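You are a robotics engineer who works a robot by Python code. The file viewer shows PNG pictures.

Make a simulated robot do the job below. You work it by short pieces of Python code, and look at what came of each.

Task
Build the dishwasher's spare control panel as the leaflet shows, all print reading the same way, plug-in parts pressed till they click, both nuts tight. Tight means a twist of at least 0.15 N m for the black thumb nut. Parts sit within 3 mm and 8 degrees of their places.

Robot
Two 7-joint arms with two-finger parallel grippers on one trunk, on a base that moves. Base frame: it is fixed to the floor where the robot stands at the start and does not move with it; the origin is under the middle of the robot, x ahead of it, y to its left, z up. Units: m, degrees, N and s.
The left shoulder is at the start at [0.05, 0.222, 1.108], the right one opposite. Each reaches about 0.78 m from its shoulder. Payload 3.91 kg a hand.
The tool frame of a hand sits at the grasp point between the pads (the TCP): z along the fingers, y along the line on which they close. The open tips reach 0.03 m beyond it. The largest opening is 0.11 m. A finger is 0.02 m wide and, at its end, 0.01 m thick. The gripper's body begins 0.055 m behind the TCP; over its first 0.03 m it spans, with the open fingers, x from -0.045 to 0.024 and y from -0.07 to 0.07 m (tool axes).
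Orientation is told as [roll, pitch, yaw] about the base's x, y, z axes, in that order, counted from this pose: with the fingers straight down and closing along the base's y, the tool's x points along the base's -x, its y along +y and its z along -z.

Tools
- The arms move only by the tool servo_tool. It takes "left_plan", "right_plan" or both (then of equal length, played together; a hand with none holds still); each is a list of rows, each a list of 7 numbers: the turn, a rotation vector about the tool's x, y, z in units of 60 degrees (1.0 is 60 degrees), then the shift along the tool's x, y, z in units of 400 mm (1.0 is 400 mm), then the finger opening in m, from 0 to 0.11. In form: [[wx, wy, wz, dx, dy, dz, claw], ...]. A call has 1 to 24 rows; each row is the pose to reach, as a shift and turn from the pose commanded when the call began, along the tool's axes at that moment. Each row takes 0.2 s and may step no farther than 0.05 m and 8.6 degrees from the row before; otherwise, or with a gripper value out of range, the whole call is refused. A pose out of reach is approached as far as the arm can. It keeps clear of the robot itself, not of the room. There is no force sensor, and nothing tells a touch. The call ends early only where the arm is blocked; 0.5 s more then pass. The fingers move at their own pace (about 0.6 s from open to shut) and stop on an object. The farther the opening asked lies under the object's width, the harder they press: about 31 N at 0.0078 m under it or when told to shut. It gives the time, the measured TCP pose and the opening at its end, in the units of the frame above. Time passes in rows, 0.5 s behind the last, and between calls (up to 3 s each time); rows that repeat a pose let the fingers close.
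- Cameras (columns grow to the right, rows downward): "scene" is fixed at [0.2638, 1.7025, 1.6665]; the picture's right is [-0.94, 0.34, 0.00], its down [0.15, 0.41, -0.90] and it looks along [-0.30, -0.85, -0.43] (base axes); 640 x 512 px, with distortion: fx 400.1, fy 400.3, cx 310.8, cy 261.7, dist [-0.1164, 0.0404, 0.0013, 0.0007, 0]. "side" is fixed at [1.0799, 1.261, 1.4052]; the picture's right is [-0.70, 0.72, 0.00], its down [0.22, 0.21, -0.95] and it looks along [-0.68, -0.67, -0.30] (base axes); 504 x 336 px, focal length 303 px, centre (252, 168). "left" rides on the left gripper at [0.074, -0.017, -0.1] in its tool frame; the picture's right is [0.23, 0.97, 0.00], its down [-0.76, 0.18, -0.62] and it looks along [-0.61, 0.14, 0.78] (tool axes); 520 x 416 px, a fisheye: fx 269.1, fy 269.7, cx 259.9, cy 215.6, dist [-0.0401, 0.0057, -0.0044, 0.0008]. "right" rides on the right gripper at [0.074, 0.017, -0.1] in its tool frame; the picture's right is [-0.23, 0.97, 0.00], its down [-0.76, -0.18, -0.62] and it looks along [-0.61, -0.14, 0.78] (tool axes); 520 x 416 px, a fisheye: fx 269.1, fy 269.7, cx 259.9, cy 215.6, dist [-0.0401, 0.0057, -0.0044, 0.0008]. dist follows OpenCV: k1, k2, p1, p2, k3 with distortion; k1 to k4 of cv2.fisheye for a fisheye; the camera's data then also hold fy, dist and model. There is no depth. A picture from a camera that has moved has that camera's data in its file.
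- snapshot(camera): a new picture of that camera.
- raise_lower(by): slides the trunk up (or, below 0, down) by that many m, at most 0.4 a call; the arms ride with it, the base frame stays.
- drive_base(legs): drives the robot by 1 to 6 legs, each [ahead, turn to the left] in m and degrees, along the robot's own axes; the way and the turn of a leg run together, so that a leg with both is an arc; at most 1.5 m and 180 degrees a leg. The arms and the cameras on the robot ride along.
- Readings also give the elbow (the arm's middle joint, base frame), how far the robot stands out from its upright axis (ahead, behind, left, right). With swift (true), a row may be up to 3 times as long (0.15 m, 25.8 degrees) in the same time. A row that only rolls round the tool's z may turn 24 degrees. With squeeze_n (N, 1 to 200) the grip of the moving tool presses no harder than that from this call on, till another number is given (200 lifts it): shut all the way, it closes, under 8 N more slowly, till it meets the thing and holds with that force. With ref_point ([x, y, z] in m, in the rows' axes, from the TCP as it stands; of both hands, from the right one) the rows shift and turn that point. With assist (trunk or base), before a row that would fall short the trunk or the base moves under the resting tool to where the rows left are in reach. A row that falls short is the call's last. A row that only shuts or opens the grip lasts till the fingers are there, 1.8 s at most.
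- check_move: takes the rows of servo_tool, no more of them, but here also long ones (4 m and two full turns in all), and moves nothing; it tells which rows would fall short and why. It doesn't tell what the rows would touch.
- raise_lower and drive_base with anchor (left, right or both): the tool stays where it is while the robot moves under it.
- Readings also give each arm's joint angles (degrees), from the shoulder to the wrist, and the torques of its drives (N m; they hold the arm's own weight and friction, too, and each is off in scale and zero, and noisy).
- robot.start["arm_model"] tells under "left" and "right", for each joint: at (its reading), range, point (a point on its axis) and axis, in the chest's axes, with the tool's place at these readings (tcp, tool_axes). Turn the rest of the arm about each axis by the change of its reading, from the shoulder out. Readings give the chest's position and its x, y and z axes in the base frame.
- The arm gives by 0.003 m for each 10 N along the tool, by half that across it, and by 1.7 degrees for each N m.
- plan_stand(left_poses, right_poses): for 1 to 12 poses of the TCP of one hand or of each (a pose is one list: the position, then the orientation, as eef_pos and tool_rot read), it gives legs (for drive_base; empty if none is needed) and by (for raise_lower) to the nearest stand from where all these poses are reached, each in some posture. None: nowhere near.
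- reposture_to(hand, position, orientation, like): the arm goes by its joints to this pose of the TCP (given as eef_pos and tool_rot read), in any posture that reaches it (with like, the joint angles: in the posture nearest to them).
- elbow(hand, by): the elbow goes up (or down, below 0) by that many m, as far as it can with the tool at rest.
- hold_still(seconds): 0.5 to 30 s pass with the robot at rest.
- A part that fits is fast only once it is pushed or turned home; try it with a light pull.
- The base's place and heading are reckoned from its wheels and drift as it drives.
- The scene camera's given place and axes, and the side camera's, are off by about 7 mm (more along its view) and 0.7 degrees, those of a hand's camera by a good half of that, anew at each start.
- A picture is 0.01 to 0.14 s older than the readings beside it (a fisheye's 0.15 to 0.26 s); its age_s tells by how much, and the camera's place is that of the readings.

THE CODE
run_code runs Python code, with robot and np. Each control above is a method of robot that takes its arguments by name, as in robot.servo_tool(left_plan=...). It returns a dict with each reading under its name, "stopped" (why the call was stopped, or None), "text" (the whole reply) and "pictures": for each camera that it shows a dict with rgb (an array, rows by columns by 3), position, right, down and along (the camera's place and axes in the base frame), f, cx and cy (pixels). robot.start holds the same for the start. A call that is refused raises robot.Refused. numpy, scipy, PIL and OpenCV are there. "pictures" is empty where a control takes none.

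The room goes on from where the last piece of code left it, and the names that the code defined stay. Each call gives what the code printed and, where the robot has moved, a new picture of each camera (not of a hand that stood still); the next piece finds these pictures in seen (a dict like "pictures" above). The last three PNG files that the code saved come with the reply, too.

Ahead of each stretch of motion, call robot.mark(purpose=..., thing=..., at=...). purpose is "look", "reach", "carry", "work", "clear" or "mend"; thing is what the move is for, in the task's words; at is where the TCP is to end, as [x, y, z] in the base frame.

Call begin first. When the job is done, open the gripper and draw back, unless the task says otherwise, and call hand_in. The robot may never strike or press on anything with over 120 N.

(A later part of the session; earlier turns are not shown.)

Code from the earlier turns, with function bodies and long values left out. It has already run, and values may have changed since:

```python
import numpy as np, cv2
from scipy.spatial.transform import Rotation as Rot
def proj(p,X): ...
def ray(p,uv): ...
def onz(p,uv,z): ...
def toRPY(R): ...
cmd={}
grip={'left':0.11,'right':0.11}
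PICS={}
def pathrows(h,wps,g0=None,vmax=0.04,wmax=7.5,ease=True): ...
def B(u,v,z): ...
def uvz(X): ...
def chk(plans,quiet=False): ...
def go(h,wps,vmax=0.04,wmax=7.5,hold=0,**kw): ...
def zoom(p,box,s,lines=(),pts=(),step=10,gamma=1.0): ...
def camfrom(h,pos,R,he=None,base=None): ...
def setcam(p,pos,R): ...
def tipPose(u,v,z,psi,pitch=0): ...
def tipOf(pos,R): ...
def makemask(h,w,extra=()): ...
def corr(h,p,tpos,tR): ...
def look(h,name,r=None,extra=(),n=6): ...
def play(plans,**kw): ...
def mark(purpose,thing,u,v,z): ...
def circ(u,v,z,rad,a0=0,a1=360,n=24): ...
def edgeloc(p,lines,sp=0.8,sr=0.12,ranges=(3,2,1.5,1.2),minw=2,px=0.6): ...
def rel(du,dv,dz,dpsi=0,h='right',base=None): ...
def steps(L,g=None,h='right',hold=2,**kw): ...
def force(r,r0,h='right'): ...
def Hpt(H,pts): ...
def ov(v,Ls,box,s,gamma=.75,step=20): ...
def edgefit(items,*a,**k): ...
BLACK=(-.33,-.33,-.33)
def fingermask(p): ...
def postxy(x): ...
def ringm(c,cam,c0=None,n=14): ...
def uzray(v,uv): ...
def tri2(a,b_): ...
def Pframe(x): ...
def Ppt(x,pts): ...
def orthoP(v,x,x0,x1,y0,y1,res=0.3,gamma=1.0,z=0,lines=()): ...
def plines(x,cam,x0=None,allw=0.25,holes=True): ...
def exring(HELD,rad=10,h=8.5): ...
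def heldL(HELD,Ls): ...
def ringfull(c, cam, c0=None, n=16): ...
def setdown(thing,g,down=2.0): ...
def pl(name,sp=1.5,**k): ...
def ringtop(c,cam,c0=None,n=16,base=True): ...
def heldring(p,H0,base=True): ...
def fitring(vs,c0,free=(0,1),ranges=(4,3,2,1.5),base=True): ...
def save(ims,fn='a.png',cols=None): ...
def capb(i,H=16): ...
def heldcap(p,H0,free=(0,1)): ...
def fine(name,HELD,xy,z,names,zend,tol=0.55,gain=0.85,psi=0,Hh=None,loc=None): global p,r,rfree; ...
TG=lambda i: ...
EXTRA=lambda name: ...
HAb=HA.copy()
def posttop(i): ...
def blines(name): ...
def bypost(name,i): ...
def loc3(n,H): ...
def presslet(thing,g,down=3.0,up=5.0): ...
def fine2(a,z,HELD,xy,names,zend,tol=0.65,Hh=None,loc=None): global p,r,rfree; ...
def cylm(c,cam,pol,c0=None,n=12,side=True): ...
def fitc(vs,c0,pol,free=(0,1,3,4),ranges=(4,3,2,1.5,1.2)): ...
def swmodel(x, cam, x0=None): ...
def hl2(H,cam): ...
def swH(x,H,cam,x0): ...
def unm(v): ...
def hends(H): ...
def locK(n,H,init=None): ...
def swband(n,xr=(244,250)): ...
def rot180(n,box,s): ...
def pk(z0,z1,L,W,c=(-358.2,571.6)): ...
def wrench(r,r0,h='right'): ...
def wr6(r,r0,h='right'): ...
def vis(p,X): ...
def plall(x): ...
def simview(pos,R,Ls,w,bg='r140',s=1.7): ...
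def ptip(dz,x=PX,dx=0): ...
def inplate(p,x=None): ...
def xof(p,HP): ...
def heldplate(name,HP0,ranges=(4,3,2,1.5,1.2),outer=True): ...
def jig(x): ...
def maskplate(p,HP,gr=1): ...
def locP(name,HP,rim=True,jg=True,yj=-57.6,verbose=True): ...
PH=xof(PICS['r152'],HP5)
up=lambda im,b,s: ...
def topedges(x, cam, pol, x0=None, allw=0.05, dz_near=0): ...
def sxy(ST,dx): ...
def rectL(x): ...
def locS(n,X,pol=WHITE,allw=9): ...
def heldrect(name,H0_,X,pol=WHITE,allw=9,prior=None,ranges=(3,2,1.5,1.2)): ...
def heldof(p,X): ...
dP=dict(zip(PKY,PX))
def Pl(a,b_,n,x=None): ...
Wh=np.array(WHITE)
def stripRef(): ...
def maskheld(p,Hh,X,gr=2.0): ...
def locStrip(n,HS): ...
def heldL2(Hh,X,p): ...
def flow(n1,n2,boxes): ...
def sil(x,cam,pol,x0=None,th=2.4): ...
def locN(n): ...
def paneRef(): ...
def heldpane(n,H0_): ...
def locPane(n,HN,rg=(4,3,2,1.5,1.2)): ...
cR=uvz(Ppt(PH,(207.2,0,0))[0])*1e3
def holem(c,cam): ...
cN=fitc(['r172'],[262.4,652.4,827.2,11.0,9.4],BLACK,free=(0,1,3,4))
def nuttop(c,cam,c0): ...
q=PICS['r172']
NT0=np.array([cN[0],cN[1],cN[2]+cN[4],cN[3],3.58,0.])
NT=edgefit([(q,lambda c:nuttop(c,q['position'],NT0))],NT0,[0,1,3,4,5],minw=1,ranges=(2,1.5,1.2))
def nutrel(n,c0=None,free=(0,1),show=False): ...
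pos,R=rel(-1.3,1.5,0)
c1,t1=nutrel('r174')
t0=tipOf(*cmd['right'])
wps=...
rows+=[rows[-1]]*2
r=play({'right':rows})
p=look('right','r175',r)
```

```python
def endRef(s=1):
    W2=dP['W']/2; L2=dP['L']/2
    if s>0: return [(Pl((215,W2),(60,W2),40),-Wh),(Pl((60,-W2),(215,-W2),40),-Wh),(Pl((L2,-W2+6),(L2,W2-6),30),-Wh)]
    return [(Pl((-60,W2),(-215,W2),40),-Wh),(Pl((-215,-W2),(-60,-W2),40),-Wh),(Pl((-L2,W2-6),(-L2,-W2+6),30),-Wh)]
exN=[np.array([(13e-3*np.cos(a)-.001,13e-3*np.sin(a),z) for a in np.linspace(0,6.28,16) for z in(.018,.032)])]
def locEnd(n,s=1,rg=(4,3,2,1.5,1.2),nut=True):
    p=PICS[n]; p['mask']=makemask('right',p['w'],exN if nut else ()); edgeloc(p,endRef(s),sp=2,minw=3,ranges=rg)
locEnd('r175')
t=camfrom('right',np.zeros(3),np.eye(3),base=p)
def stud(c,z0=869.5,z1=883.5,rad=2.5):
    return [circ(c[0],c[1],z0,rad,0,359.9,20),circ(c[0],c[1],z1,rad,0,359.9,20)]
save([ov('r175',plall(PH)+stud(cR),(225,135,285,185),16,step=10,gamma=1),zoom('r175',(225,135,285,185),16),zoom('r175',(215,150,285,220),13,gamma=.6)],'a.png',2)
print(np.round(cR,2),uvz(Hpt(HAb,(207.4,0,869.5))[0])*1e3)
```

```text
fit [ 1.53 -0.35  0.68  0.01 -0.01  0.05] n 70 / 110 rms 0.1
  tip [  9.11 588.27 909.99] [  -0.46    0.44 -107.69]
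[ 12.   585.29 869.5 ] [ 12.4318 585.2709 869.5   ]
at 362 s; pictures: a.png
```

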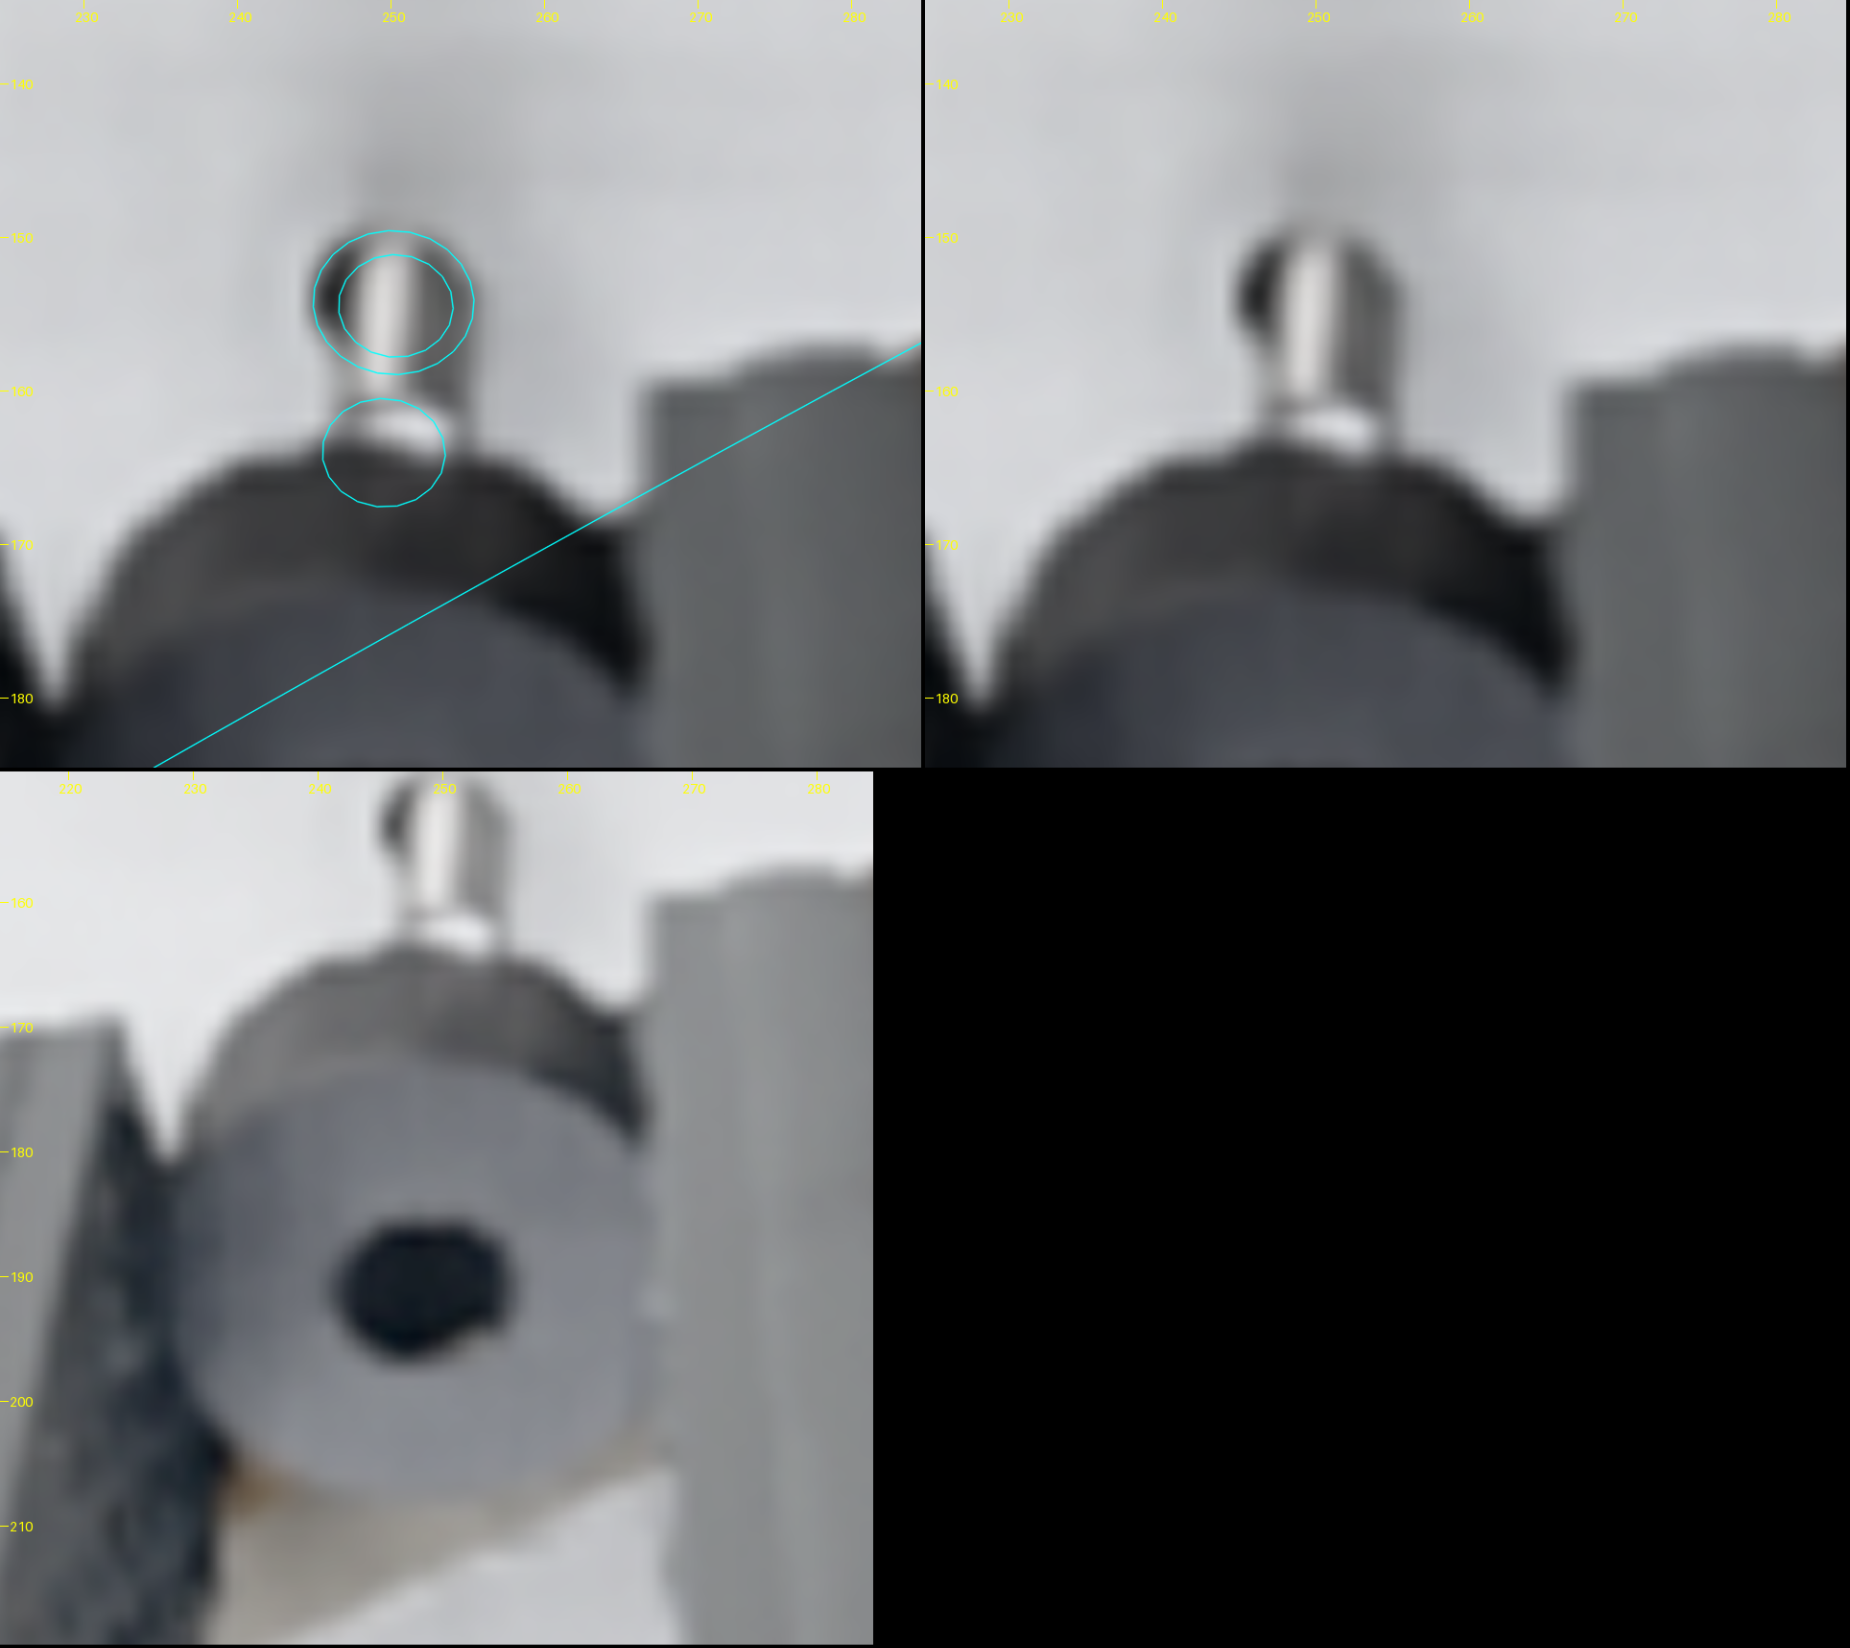

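```python
sR=uvz(onz(p,(251.2,153.9),0.8695))*1e3; print('stud',sR.round(2),'vs hole',(sR-cR).round(2))
def toolray(px,z):
    t=camfrom('right',np.zeros(3),np.eye(3),base=PICS['r175']); d=ray(t,px); d=np.ravel(d); c=t['position']; return (c+d*(z/1e3-c[2])/d[2])*1e3
for z in(18.3,19.3,20.3,21.3):
    print(z,'hole',toolray((248.5,190.8),z).round(2),'far rim',toolray((249,208),z+0.3).round(2),'near top rim',toolray((248,172.8),z+.3).round(2),'near foot',toolray((248,164.0),z+9.7).round(2))
```

```text
stud [ 11.97 586.03 869.5 ] vs hole [-0.04  0.74  0.  ]
18.3 hole [-0.21 -0.36 18.3 ] far rim [-10.97  -2.81  18.6 ] near top rim [ 9.76  1.88 18.6 ] near foot [ 9.69  1.55 28.  ]
19.3 hole [-0.85 -0.55 19.3 ] far rim [-11.69  -3.02  19.6 ] near top rim [ 9.21  1.71 19.6 ] near foot [ 9.19  1.39 29.  ]
20.3 hole [-1.48 -0.74 20.3 ] far rim [-12.42  -3.23  20.6 ] near top rim [ 8.67  1.54 20.6 ] near foot [ 8.69  1.24 30.  ]
21.3 hole [-2.12 -0.93 21.3 ] far rim [-13.15  -3.44  21.6 ] near top rim [ 8.12  1.37 21.6 ] near foot [ 8.19  1.08 31.  ]
at 362 s; pictures: none, as the robot has not moved
```

```python
for k in('HK','HG','HZ','HC','HR','HD','HS1','HN1','HP4'):
    try: print(k,(np.array(globals()[k][0])*1e3).round(2))
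    except Exception as e: print(k,e)
t=camfrom('right',np.zeros(3),np.eye(3),base=PICS['r175'])
print('axis px',proj(t,np.array([[0,0,z/1e3] for z in(16,18,20,22,26,28,30,32)])).round(1).tolist())
def tc_(x,y,z,rad,a0,a1,n): a=np.radians(np.linspace(a0,a1,n)); return np.c_[x+rad*np.cos(a),y+rad*np.sin(a),np.full(n,z)]/1e3
t['mask']=np.full((416,520),255,np.uint8)
for zt in(17,18.5,20,21.5):
    c=edgefit([(t,lambda c:[(tc_(c[0],c[1],c[2]+c[4],c[3],-72,62,24),-1)] if False else [tc_(c[0],c[1],c[2]+c[4],c[3],-68,58,24),tc_(c[0],c[1],c[2],c[3],165,235,14)])],np.array([-1.,-.5,zt,11,9.5]),[0,1,3,4],ranges=(3,2,1.5,1.2),minw=1.5)
save([zoom('r175',(215,150,285,220),13,[proj(t,tc_(c[0],c[1],c[2]+c[4],c[3],0,360,40)),proj(t,tc_(c[0],c[1],c[2],c[3],0,360,40)),proj(t,tc_(c[0],c[1],c[2],3.4,0,360,40))],gamma=.6)],'a.png')
```

```text
HK [ 6.7  -0.05 37.95]
HG [ 0.3  -0.1  31.55]
HZ [ 0.   -0.25 33.32]
HC [ 0.8   0.15 38.25]
HR [-3.9  -0.05 34.4 ]
HD [ 0.15  0.   37.  ]
HS1 [-5.96  0.28 25.06]
HN1 [ 0.22 -0.3  26.13]
HP4 [-0.15 46.12 23.3 ]
axis px [[249.0, 192.9], [249.1, 190.6], [249.2, 188.5], [249.3, 186.4], [249.5, 182.3], [249.6, 180.3], [249.7, 178.4], [249.8, 176.5]]
fit [-1.95 -0.82 17.   11.23 13.51] n 31 / 38 rms 0.2
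fit [-0.28 -0.3  18.5  11.05  8.98] n 33 / 38 rms 0.19
fit [-1.23 -0.59 20.   11.2   9.1 ] n 33 / 38 rms 0.19
fit [-2.18 -0.87 21.5  11.34  9.22] n 33 / 38 rms 0.19
at 362 s; pictures: a.png
```

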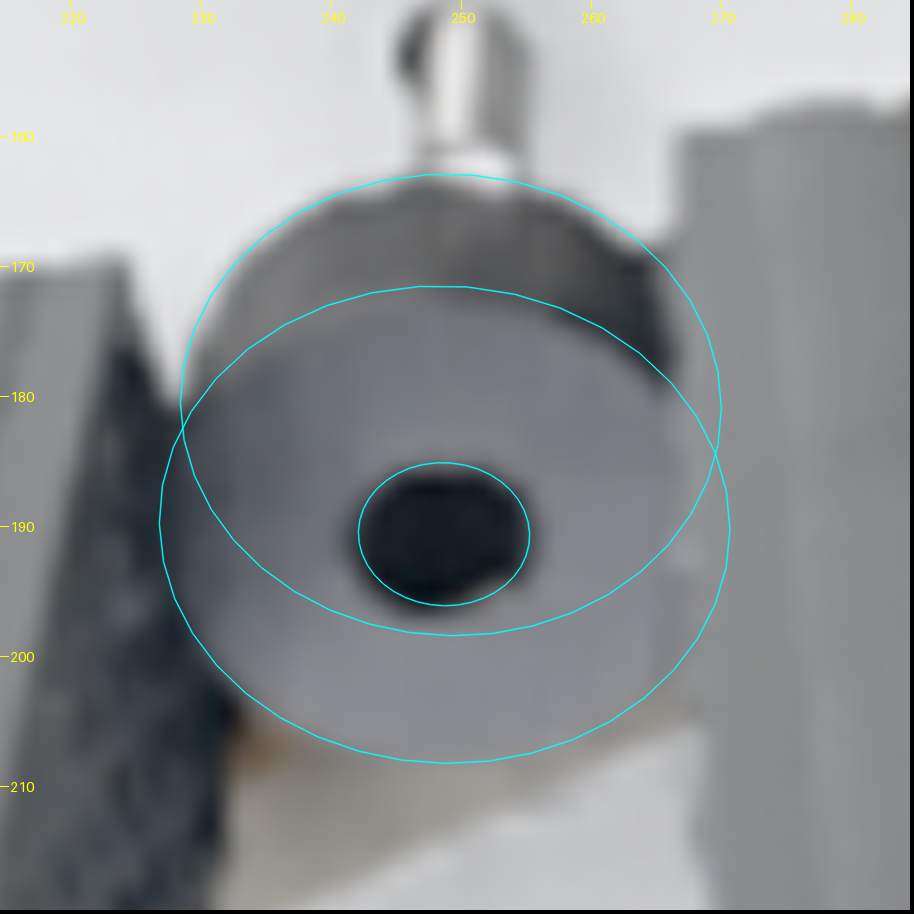

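```python
NH=np.array([-0.6,-0.2,28.8])
def nutpose(s,zb,psi,NH=None):
    NH=globals()['NH'] if NH is None else NH
    R=tipPose(0,0,0,psi)[1]; return B(s[0]/1e3,s[1]/1e3,zb/1e3)-R@NH/1e3,R
def nutat(p,s):
    pos,R=p['pose']; c=uvz(pos+R@NH/1e3)*1e3; zt=uvz(R[:,2]); 
    print('  nut vs stud',(c-[s[0],s[1],0]).round(2),'tilt u,v',np.degrees(-zt[:2]).round(2)); return c
nutat(p,sR)
pos,R=corr('right',p,*nutpose(sR,886.6,252))
pos=pos-B(0.0008,-0.0003,0)
r=go('right',[(pos+[0,0,.008],R,0.0),(pos,R,0.0)],vmax=0.009,hold=2)
p=look('right','r176',r); setcam(p,p['read'][0]+B(-0.0002,0.0012,0.0005),p['read'][1]); locEnd('r176'); nutat(p,sR);
```

```text
nut vs stud [ -2.35   1.86 909.21] tilt u,v [0.56 0.3 ]
right t 363.7 err uvz [-2.1 -0.   1.5] w 0.0207 q [86.0, 38.0, -109.9, 105.9, 80.2, -69.9, -162.9] tq [13.23, 0.27, 4.88, 0.11, -0.04, 0.0, -0.01]
r176 read tip [ 12.69 584.04 886.55] [   0.24   -0.26 -108.37] cmd tip [ 14.55 583.72 885.39] w 0.0207
fit [ 1.5   1.02  0.44  0.04 -0.01  0.1 ] n 68 / 110 rms 0.1
  tip [ 11.19 585.1  886.99] [   0.22   -0.23 -108.26]
  nut vs stud [ -0.27  -1.31 886.21] tilt u,v [-0.29 -0.14]
at 364 s; pictures: scene, right, side
```

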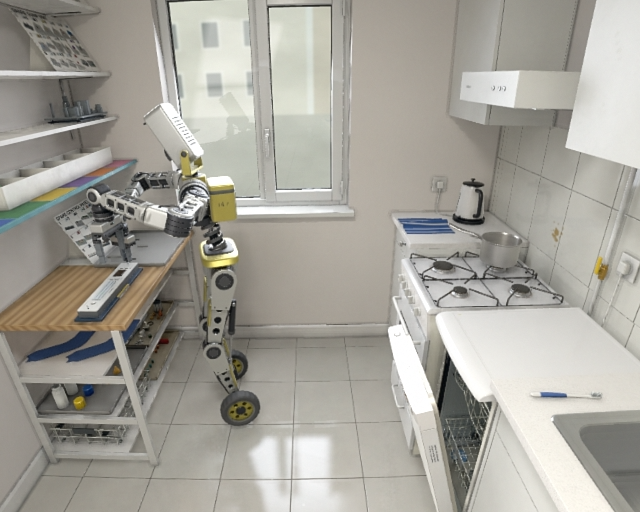

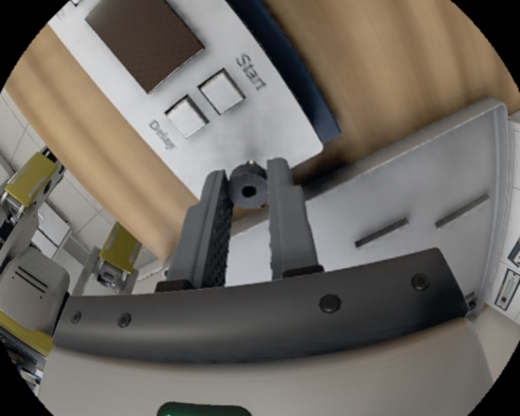

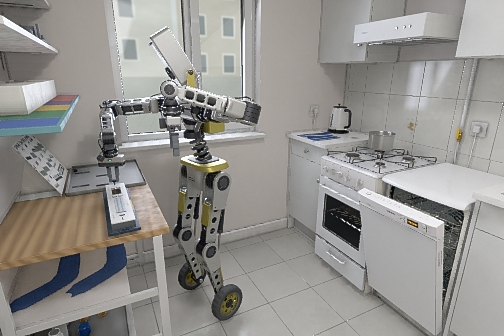

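```python
r=steps([(0.2,1.1,-0.5)],hold=2)
p=look('right','r177',r); setcam(p,p['read'][0]+B(-0.001,0.0012,0.0005),p['read'][1]); locEnd('r177'); nutat(p,sR);
```

```text
right t 364.4 err uvz [-3.6  0.7  1.7] w 0.0207 q [86.1, 38.0, -109.8, 105.5, 80.4, -69.9, -163.2] tq [12.76, -0.25, 4.94, -0.01, -0.06, 0.04, 0.01]
r177 read tip [ 11.27 585.64 887.06] [   0.29   -0.24 -108.4 ] cmd tip [ 14.75 584.82 884.89] w 0.0207
fit [ 0.92 -0.45  0.11  0.05 -0.02  0.12] n 67 / 110 rms 0.1
  tip [ 11.35 586.67 887.17] [   0.27   -0.19 -108.28]
  nut vs stud [ -0.11   0.26 886.39] tilt u,v [-0.27 -0.2 ]
at 364 s; pictures: scene, side
```

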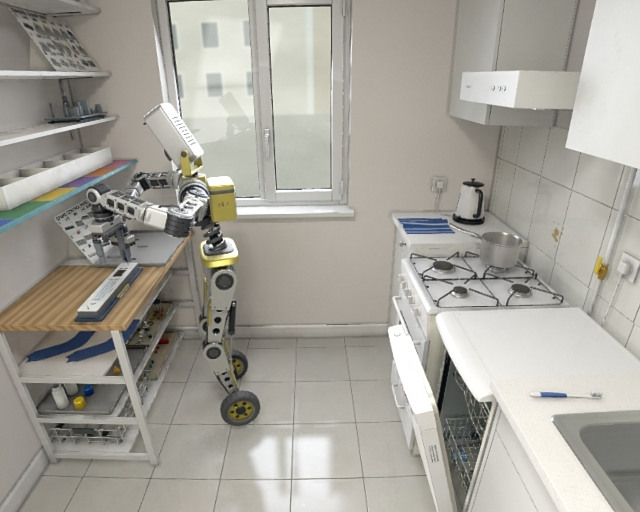

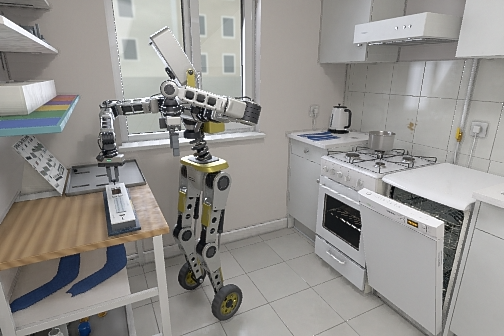

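```python
rN0=PICS['r177']['rd']
r=steps([(0,-0.1,-2),(0,-0.1,-4),(0,-0.1,-5.5)],hold=2)
p=look('right','r178',r); setcam(p,p['read'][0]+B(-0.0005,0.0012,0.0003),p['read'][1]); locEnd('r178'); nutat(p,sR); print(force(r,rN0))
save([zoom(n,(215,140,285,220),11,gamma=.6) for n in('r177','r178')],'a.png')
```

```text
right t 365.5 err uvz [-1.3 -0.7  2.1] w 0.0207 q [85.5, 38.0, -110.1, 105.3, 79.7, -69.4, -163.2] tq [12.68, 0.48, 5.05, 0.17, -0.05, 0.09, 0.01]
r178 read tip [ 13.33 584.48 881.5 ] [   0.28   -0.27 -108.38] cmd tip [ 14.75 584.72 879.39] w 0.0207
fit [ 2.24 -0.    0.6   0.05 -0.02  0.13] n 65 / 110 rms 0.11
  tip [ 12.54 586.59 882.09] [   0.26   -0.21 -108.25]
  nut vs stud [  1.08   0.18 881.32] tilt u,v [-0.29 -0.18]
[0.3 0.1 0.1]
at 366 s; pictures: scene, right, side, a.png
```

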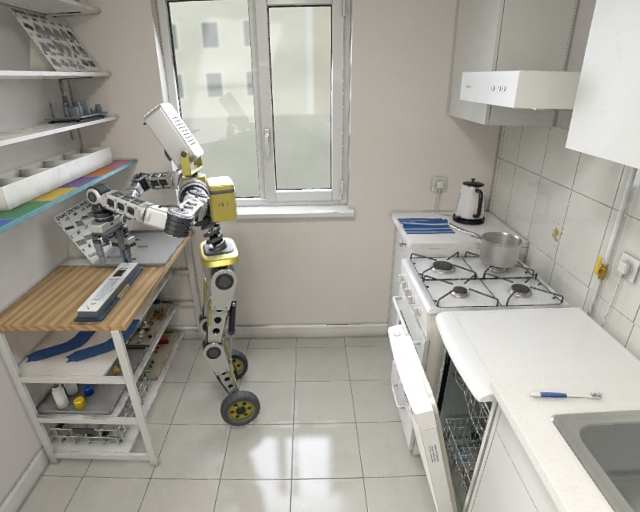

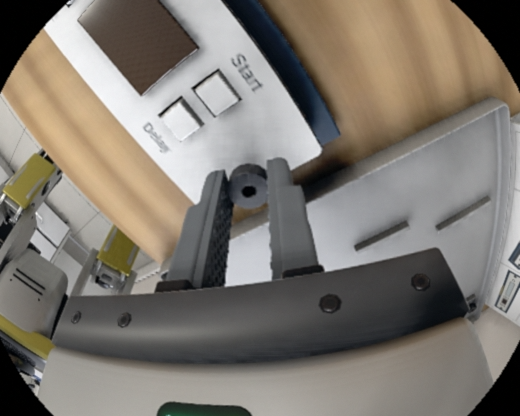

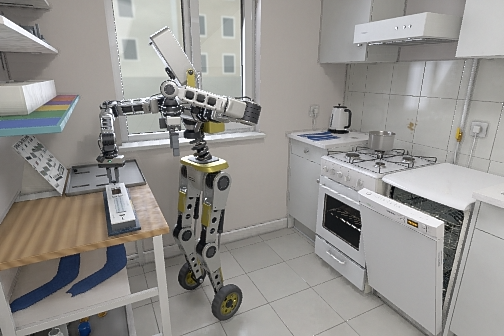

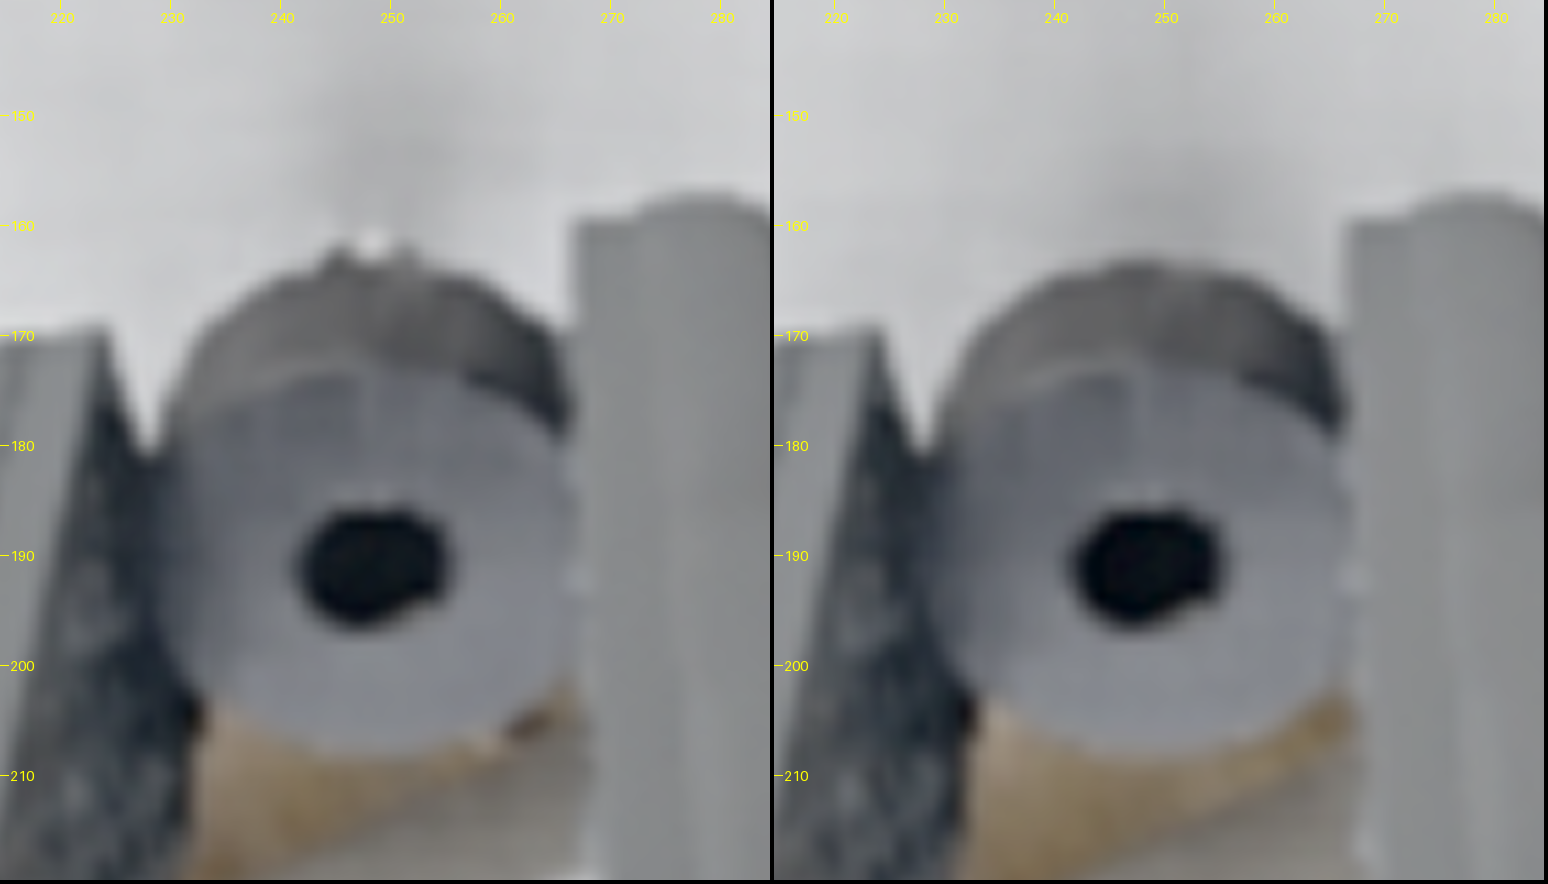

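```python
r=steps([(-0.8,0,-1.5),(-0.9,0,-3),(-0.9,0,-4.5)],hold=2)
p=look('right','r179',r); setcam(p,p['read'][0]+B(-0.0005,0.0014,0.0003),p['read'][1]); locEnd('r179'); nutat(p,sR); print(force(r,rN0))
```

```text
right t 366.6 err uvz [0.8 0.9 3. ] w 0.0207 q [84.8, 37.8, -110.3, 104.7, 79.5, -69.0, -163.4] tq [13.27, 0.56, 5.28, -0.45, -0.62, 0.34, 0.02]
r179 read tip [ 14.62 585.11 877.33] [   0.17   -0.32 -108.38] cmd tip [ 13.85 584.72 874.89] w 0.0207
fit [ 1.8   1.18 -0.22  0.02 -0.01  0.09] n 61 / 110 rms 0.09
  tip [ 12.89 586.4  877.11] [   0.16   -0.29 -108.3 ]
  nut vs stud [  1.43  -0.01 876.33] tilt u,v [-0.33 -0.06]
[-1.   2.9 -1.2]
at 367 s; pictures: scene, right, side
```

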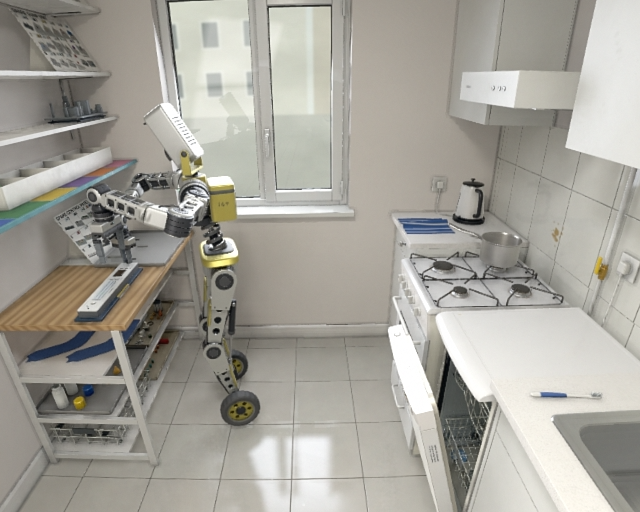

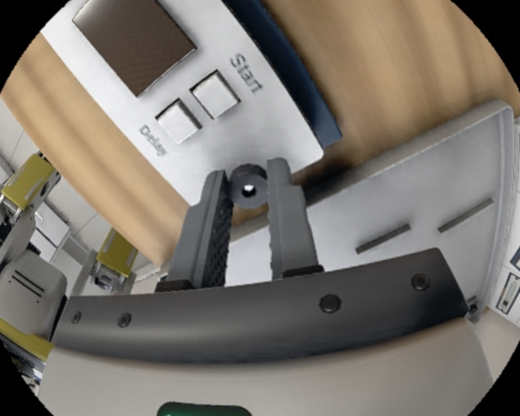

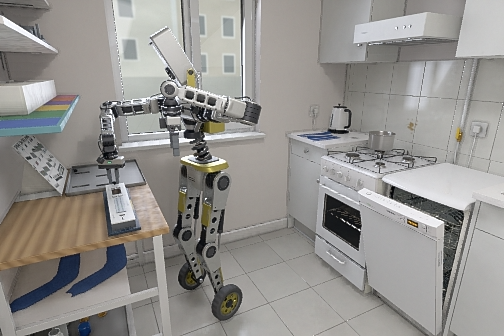

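```python
r=steps([(0.4,-0.3,-1.5),(0.4,-0.3,-3)],hold=2)
p=look('right','r180',r); setcam(p,p['read'][0]+B(-0.001,0.0014,0.0003),p['read'][1]); locEnd('r180'); nutat(p,sR); print(force(r,rN0))
save([zoom(n,(215,140,285,220),8.5,gamma=.6) for n in('r178','r179','r180')],'a.png')
```

```text
right t 367.5 err uvz [-0.2  0.9  3.3] w 0.0207 q [84.6, 37.8, -110.3, 104.8, 79.0, -68.8, -163.2] tq [12.22, 0.27, 4.44, 0.02, -0.19, 0.18, 0.02]
r180 read tip [ 14.25 585.32 875.48] [   0.21   -0.28 -108.26] cmd tip [ 14.25 584.42 871.89] w 0.0207
fit [ 1.14  0.96 -0.04  0.02 -0.01  0.05] n 60 / 110 rms 0.08
  tip [ 12.95 586.06 875.44] [   0.2    -0.26 -108.21]
  nut vs stud [  1.49  -0.34 874.66] tilt u,v [-0.31 -0.11]
[-0.3  0.7 -2.2]
at 368 s; pictures: scene, side, a.png
```

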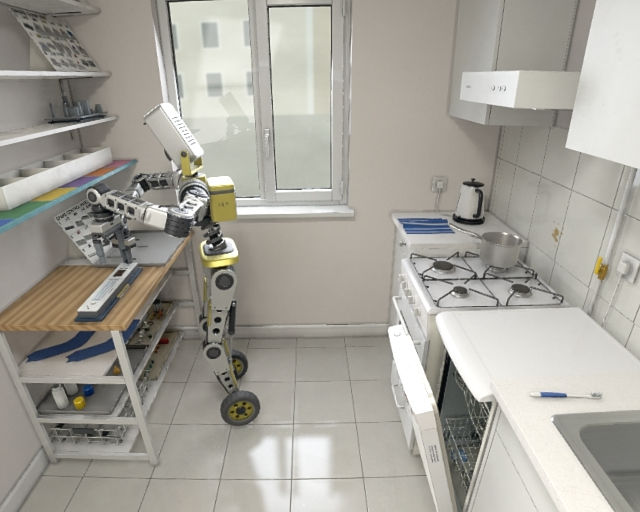

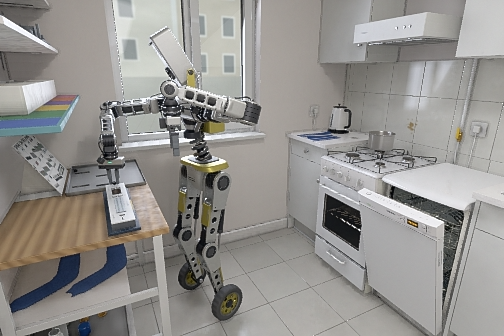

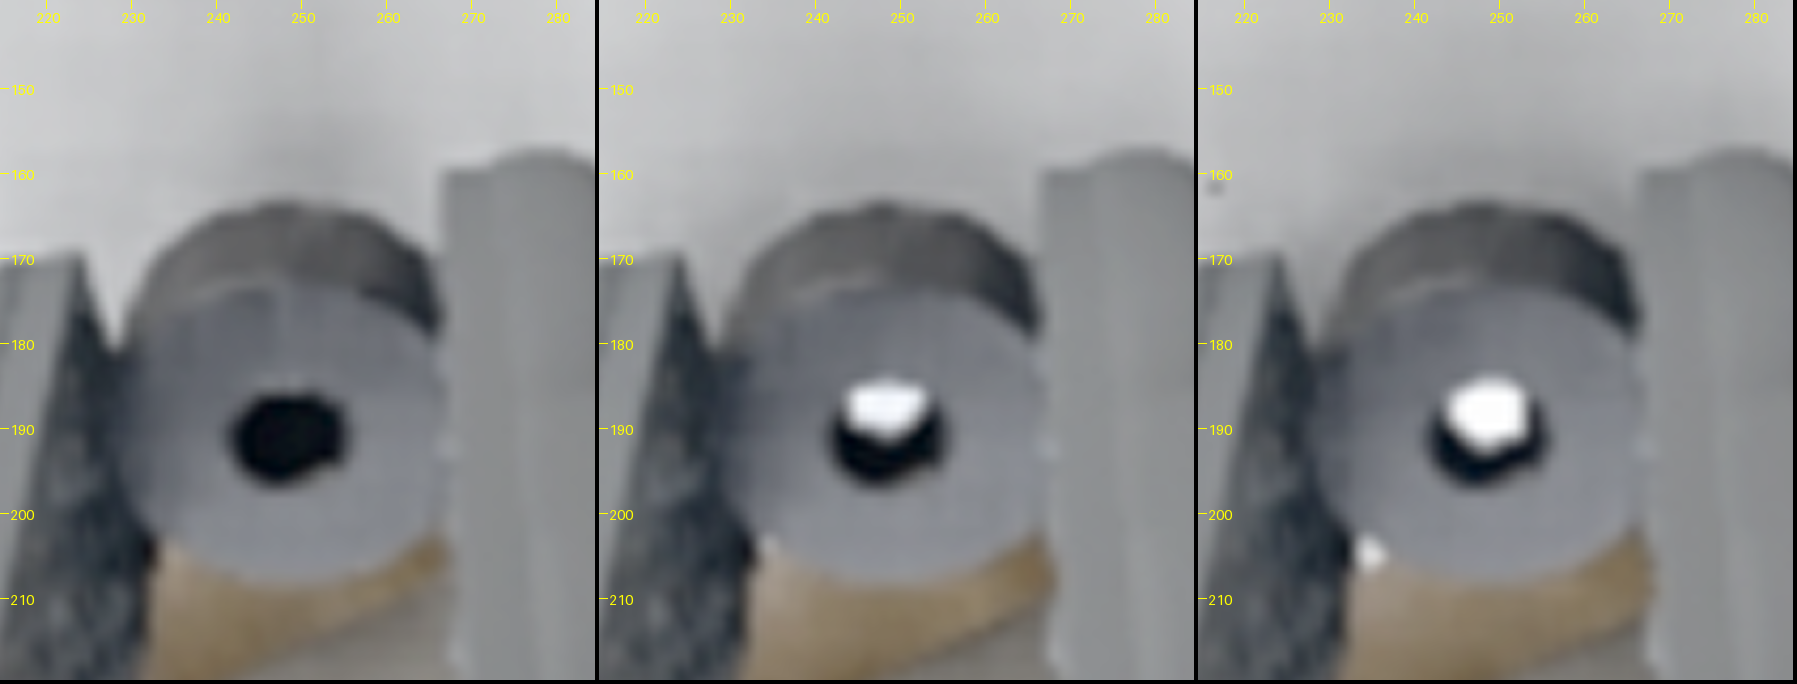

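```python
mark('work','black thumb nut',sR[0],sR[1],871)
def rollrows(total,step=20,g=None,dz=0.0):
    """turn the nut clockwise (seen from above) by total degrees about the tool axis"""
    g=grip['right'] if g is None else g; pos,R=cmd['right']; n=int(np.ceil(abs(total)/step))
    return [(pos+R@np.array([0,0,dz*(i+1)/n/1e3]),R@Rot.from_euler('z',total*(i+1)/n,degrees=True).as_matrix(),g) for i in range(n)]
rows=rollrows(120); print(toRPY(rows[0][1])+[0,0,20],toRPY(cmd['right'][1])+[0,0,20],chk({'right':rows}))
r=play({'right':rows+[rows[-1]]},squeeze_n=14)
p=look('right','r181',r); setcam(p,p['read'][0]+B(-0.001,0.001,0.0),p['read'][1]); locEnd('r181'); print(force(r,rN0))
save([zoom(n,(215,140,285,220),8.5,gamma=.6) for n in('r180','r181')],'a.png')
```

```text
[   0.5822   -0.2513 -128.3122] [   0.4611   -0.4352 -108.3126] True
right t 369.2 err uvz [ 0.  -0.2  2.7] w 0.021 q [78.6, 39.3, -102.4, 104.9, 75.7, -73.9, -44.2] tq [10.9, 1.68, 3.86, -0.07, -0.08, -0.48, 0.06]
r181 read tip [ 14.03 584.66 874.5 ] [  0.04   0.42 131.62] cmd tip [ 14.25 584.42 871.89] w 0.021
fit [ 1.18  2.04 -0.78  0.   -0.    0.01] n 15 / 110 rms 0.32
  tip [ 11.7  585.07 873.72] [  0.04   0.42 131.63]
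[ 3.2 -0.2 -2.8]
at 369 s; pictures: scene, right, side, a.png
```

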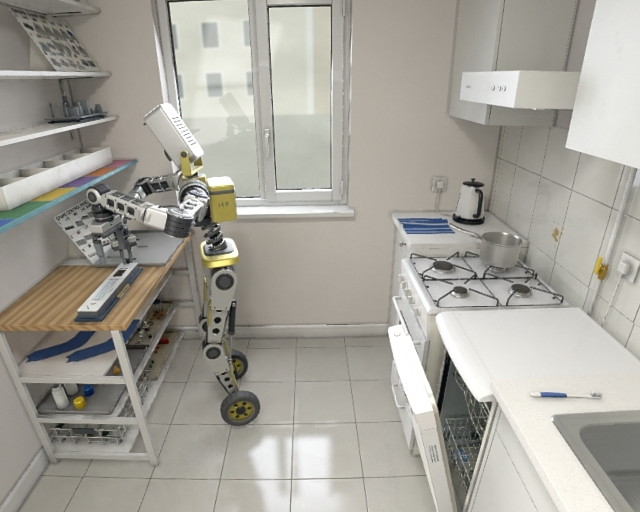

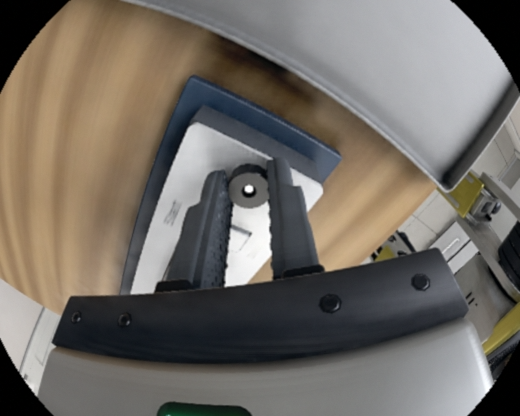

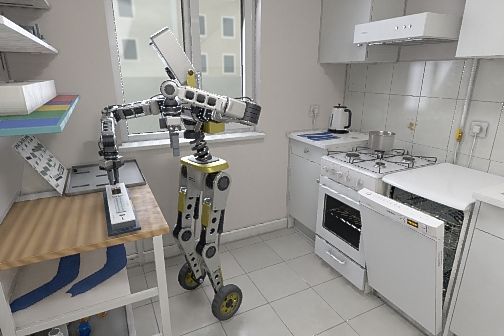

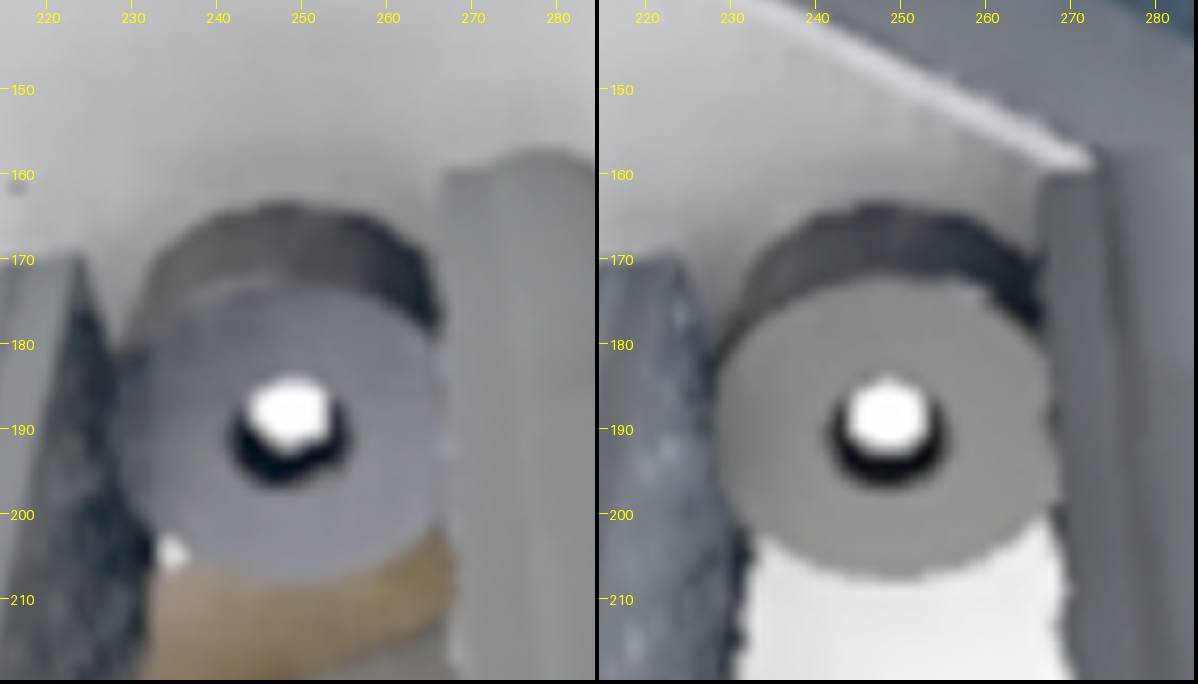

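```python
pos,R=rel(-0.6,0.1,-0.9); cmd0=[a.copy() for a in cmd['right']]
rows=[(pos,R@Rot.from_euler('z',8,degrees=True).as_matrix(),0.0)]
rows+=[(pos,R@Rot.from_euler('z',a,degrees=True).as_matrix(),0.0) for a in np.linspace(8,204,10)[1:]]
print(chk({'right':rows}))
try:
    r=play({'right':rows+[rows[-1]]})
except robot.Refused as e: print('refused',e)
p=look('right','r182',r); print(force(r,rN0))
save([zoom(n,(215,140,285,220),8.5,gamma=.6) for n in('r180','r181','r182')],'a.png')
```

```text
CHECK: right hand would fall short: row 9, 10 (row 9: joint 7 at its end (1 is at the shoulder); short by 0.0 m and 47.0 degrees; another posture of the arm reaches the last pose; with assist the robot looks for a place from which the rows are in reach)
False
right t 371.6 err uvz [0.3 0.5 2.7] w 0.021 q [64.9, 39.6, -85.4, 104.5, 68.2, -84.4, 156.5] tq [12.02, -0.11, 5.11, 1.44, -0.17, 0.28, 0.03]
r182 read tip [ 14.3  584.66 873.87] [ -0.16  -0.7  -72.68] cmd tip [ 13.65 584.52 870.99] w 0.021
[-0.9 -0.4 -0.6]
at 372 s; pictures: scene, right, side, a.png
```

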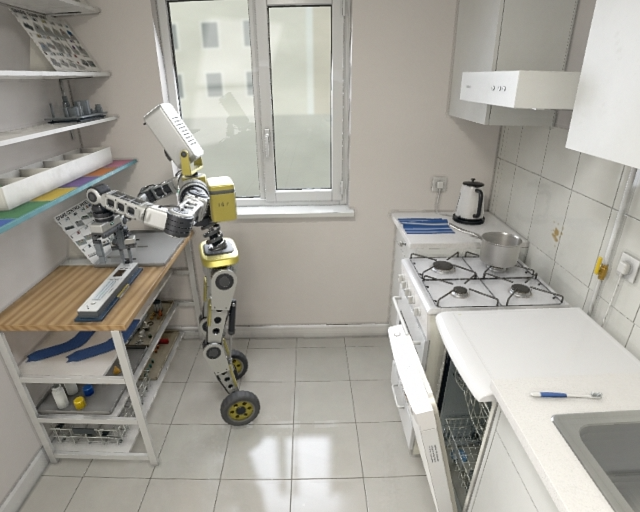

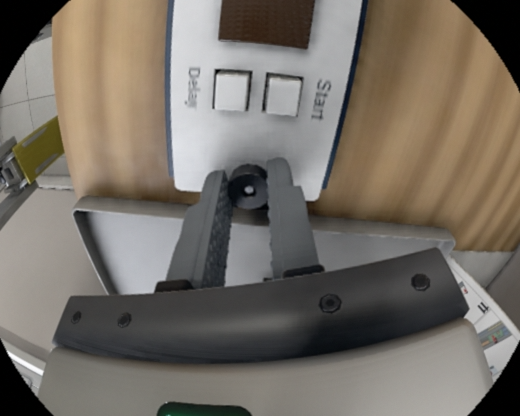

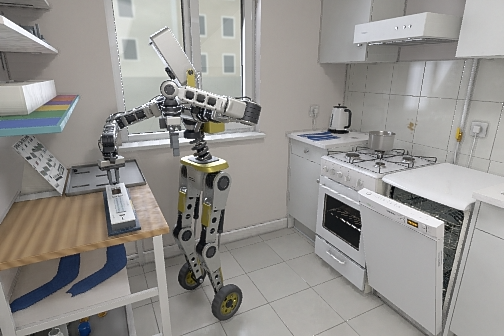

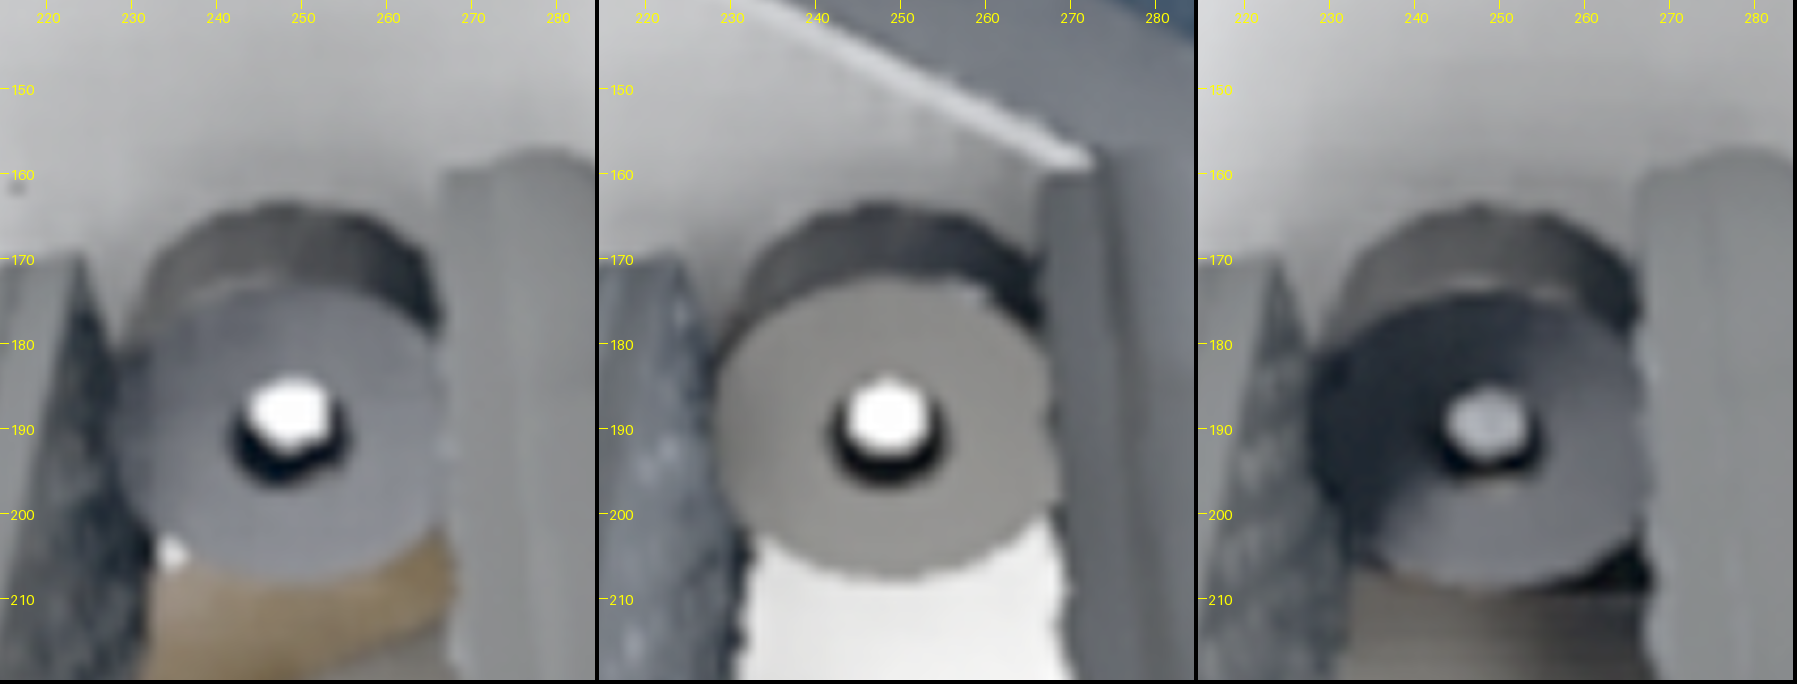

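```python
setcam(p,p['read'][0]+B(-0.001,0.001,0.0),p['read'][1]); locEnd('r182')
def Rzt(a): return Rot.from_euler('z',a,degrees=True).as_matrix()
def windback(total,d=(0,0,0),gopen=0.029):
    pos0,R=cmd['right']; pos,_=rel(*d)
    rows=[(pos0,R,gopen),(pos,R@Rzt(-8),gopen)]
    n=int(np.ceil((total-8)/23.5)); rows+=[(pos,R@Rzt(-a),gopen) for a in np.linspace(8,total,n+1)[1:]]
    return rows
rows=windback(318,(0,0,1.8))
r=play({'right':rows+[rows[-1]]})
p=look('right','r183',r); setcam(p,p['read'][0]+B(-0.001,0.001,0.0),p['read'][1]); locEnd('r183')
print('axis vs stud',(tipOf(*p['pose'])-[sR[0],sR[1],0]).round(2))
save([zoom(n,(215,140,285,220),8.5,gamma=.6) for n in('r180','r182','r183')],'a.png')
```

```text
fit [ 0.69 -0.22 -0.23 -0.   -0.    0.01] n 10 / 110 rms 0.38
  tip [ 14.28 585.39 873.64] [ -0.16  -0.7  -72.67]
right t 375.7 err uvz [-1.6  0.3  0.9] w 0.029 q [85.4, 37.3, -111.1, 104.8, 79.7, -68.6, -156.9] tq [12.12, -0.3, 4.96, -0.29, -0.03, -0.05, 0.06]
r183 read tip [ 12.37 584.36 873.85] [   0.29   -0.49 -114.36] cmd tip [ 13.65 584.52 872.79] w 0.029
fit [ 1.09 -0.4   0.99  0.08 -0.02  0.13] n 63 / 110 rms 0.11
  tip [ 12.33 585.52 874.83] [   0.25   -0.42 -114.23]
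axis vs stud [  0.36  -0.51 874.83]
at 376 s; pictures: scene, right, side, a.png
```

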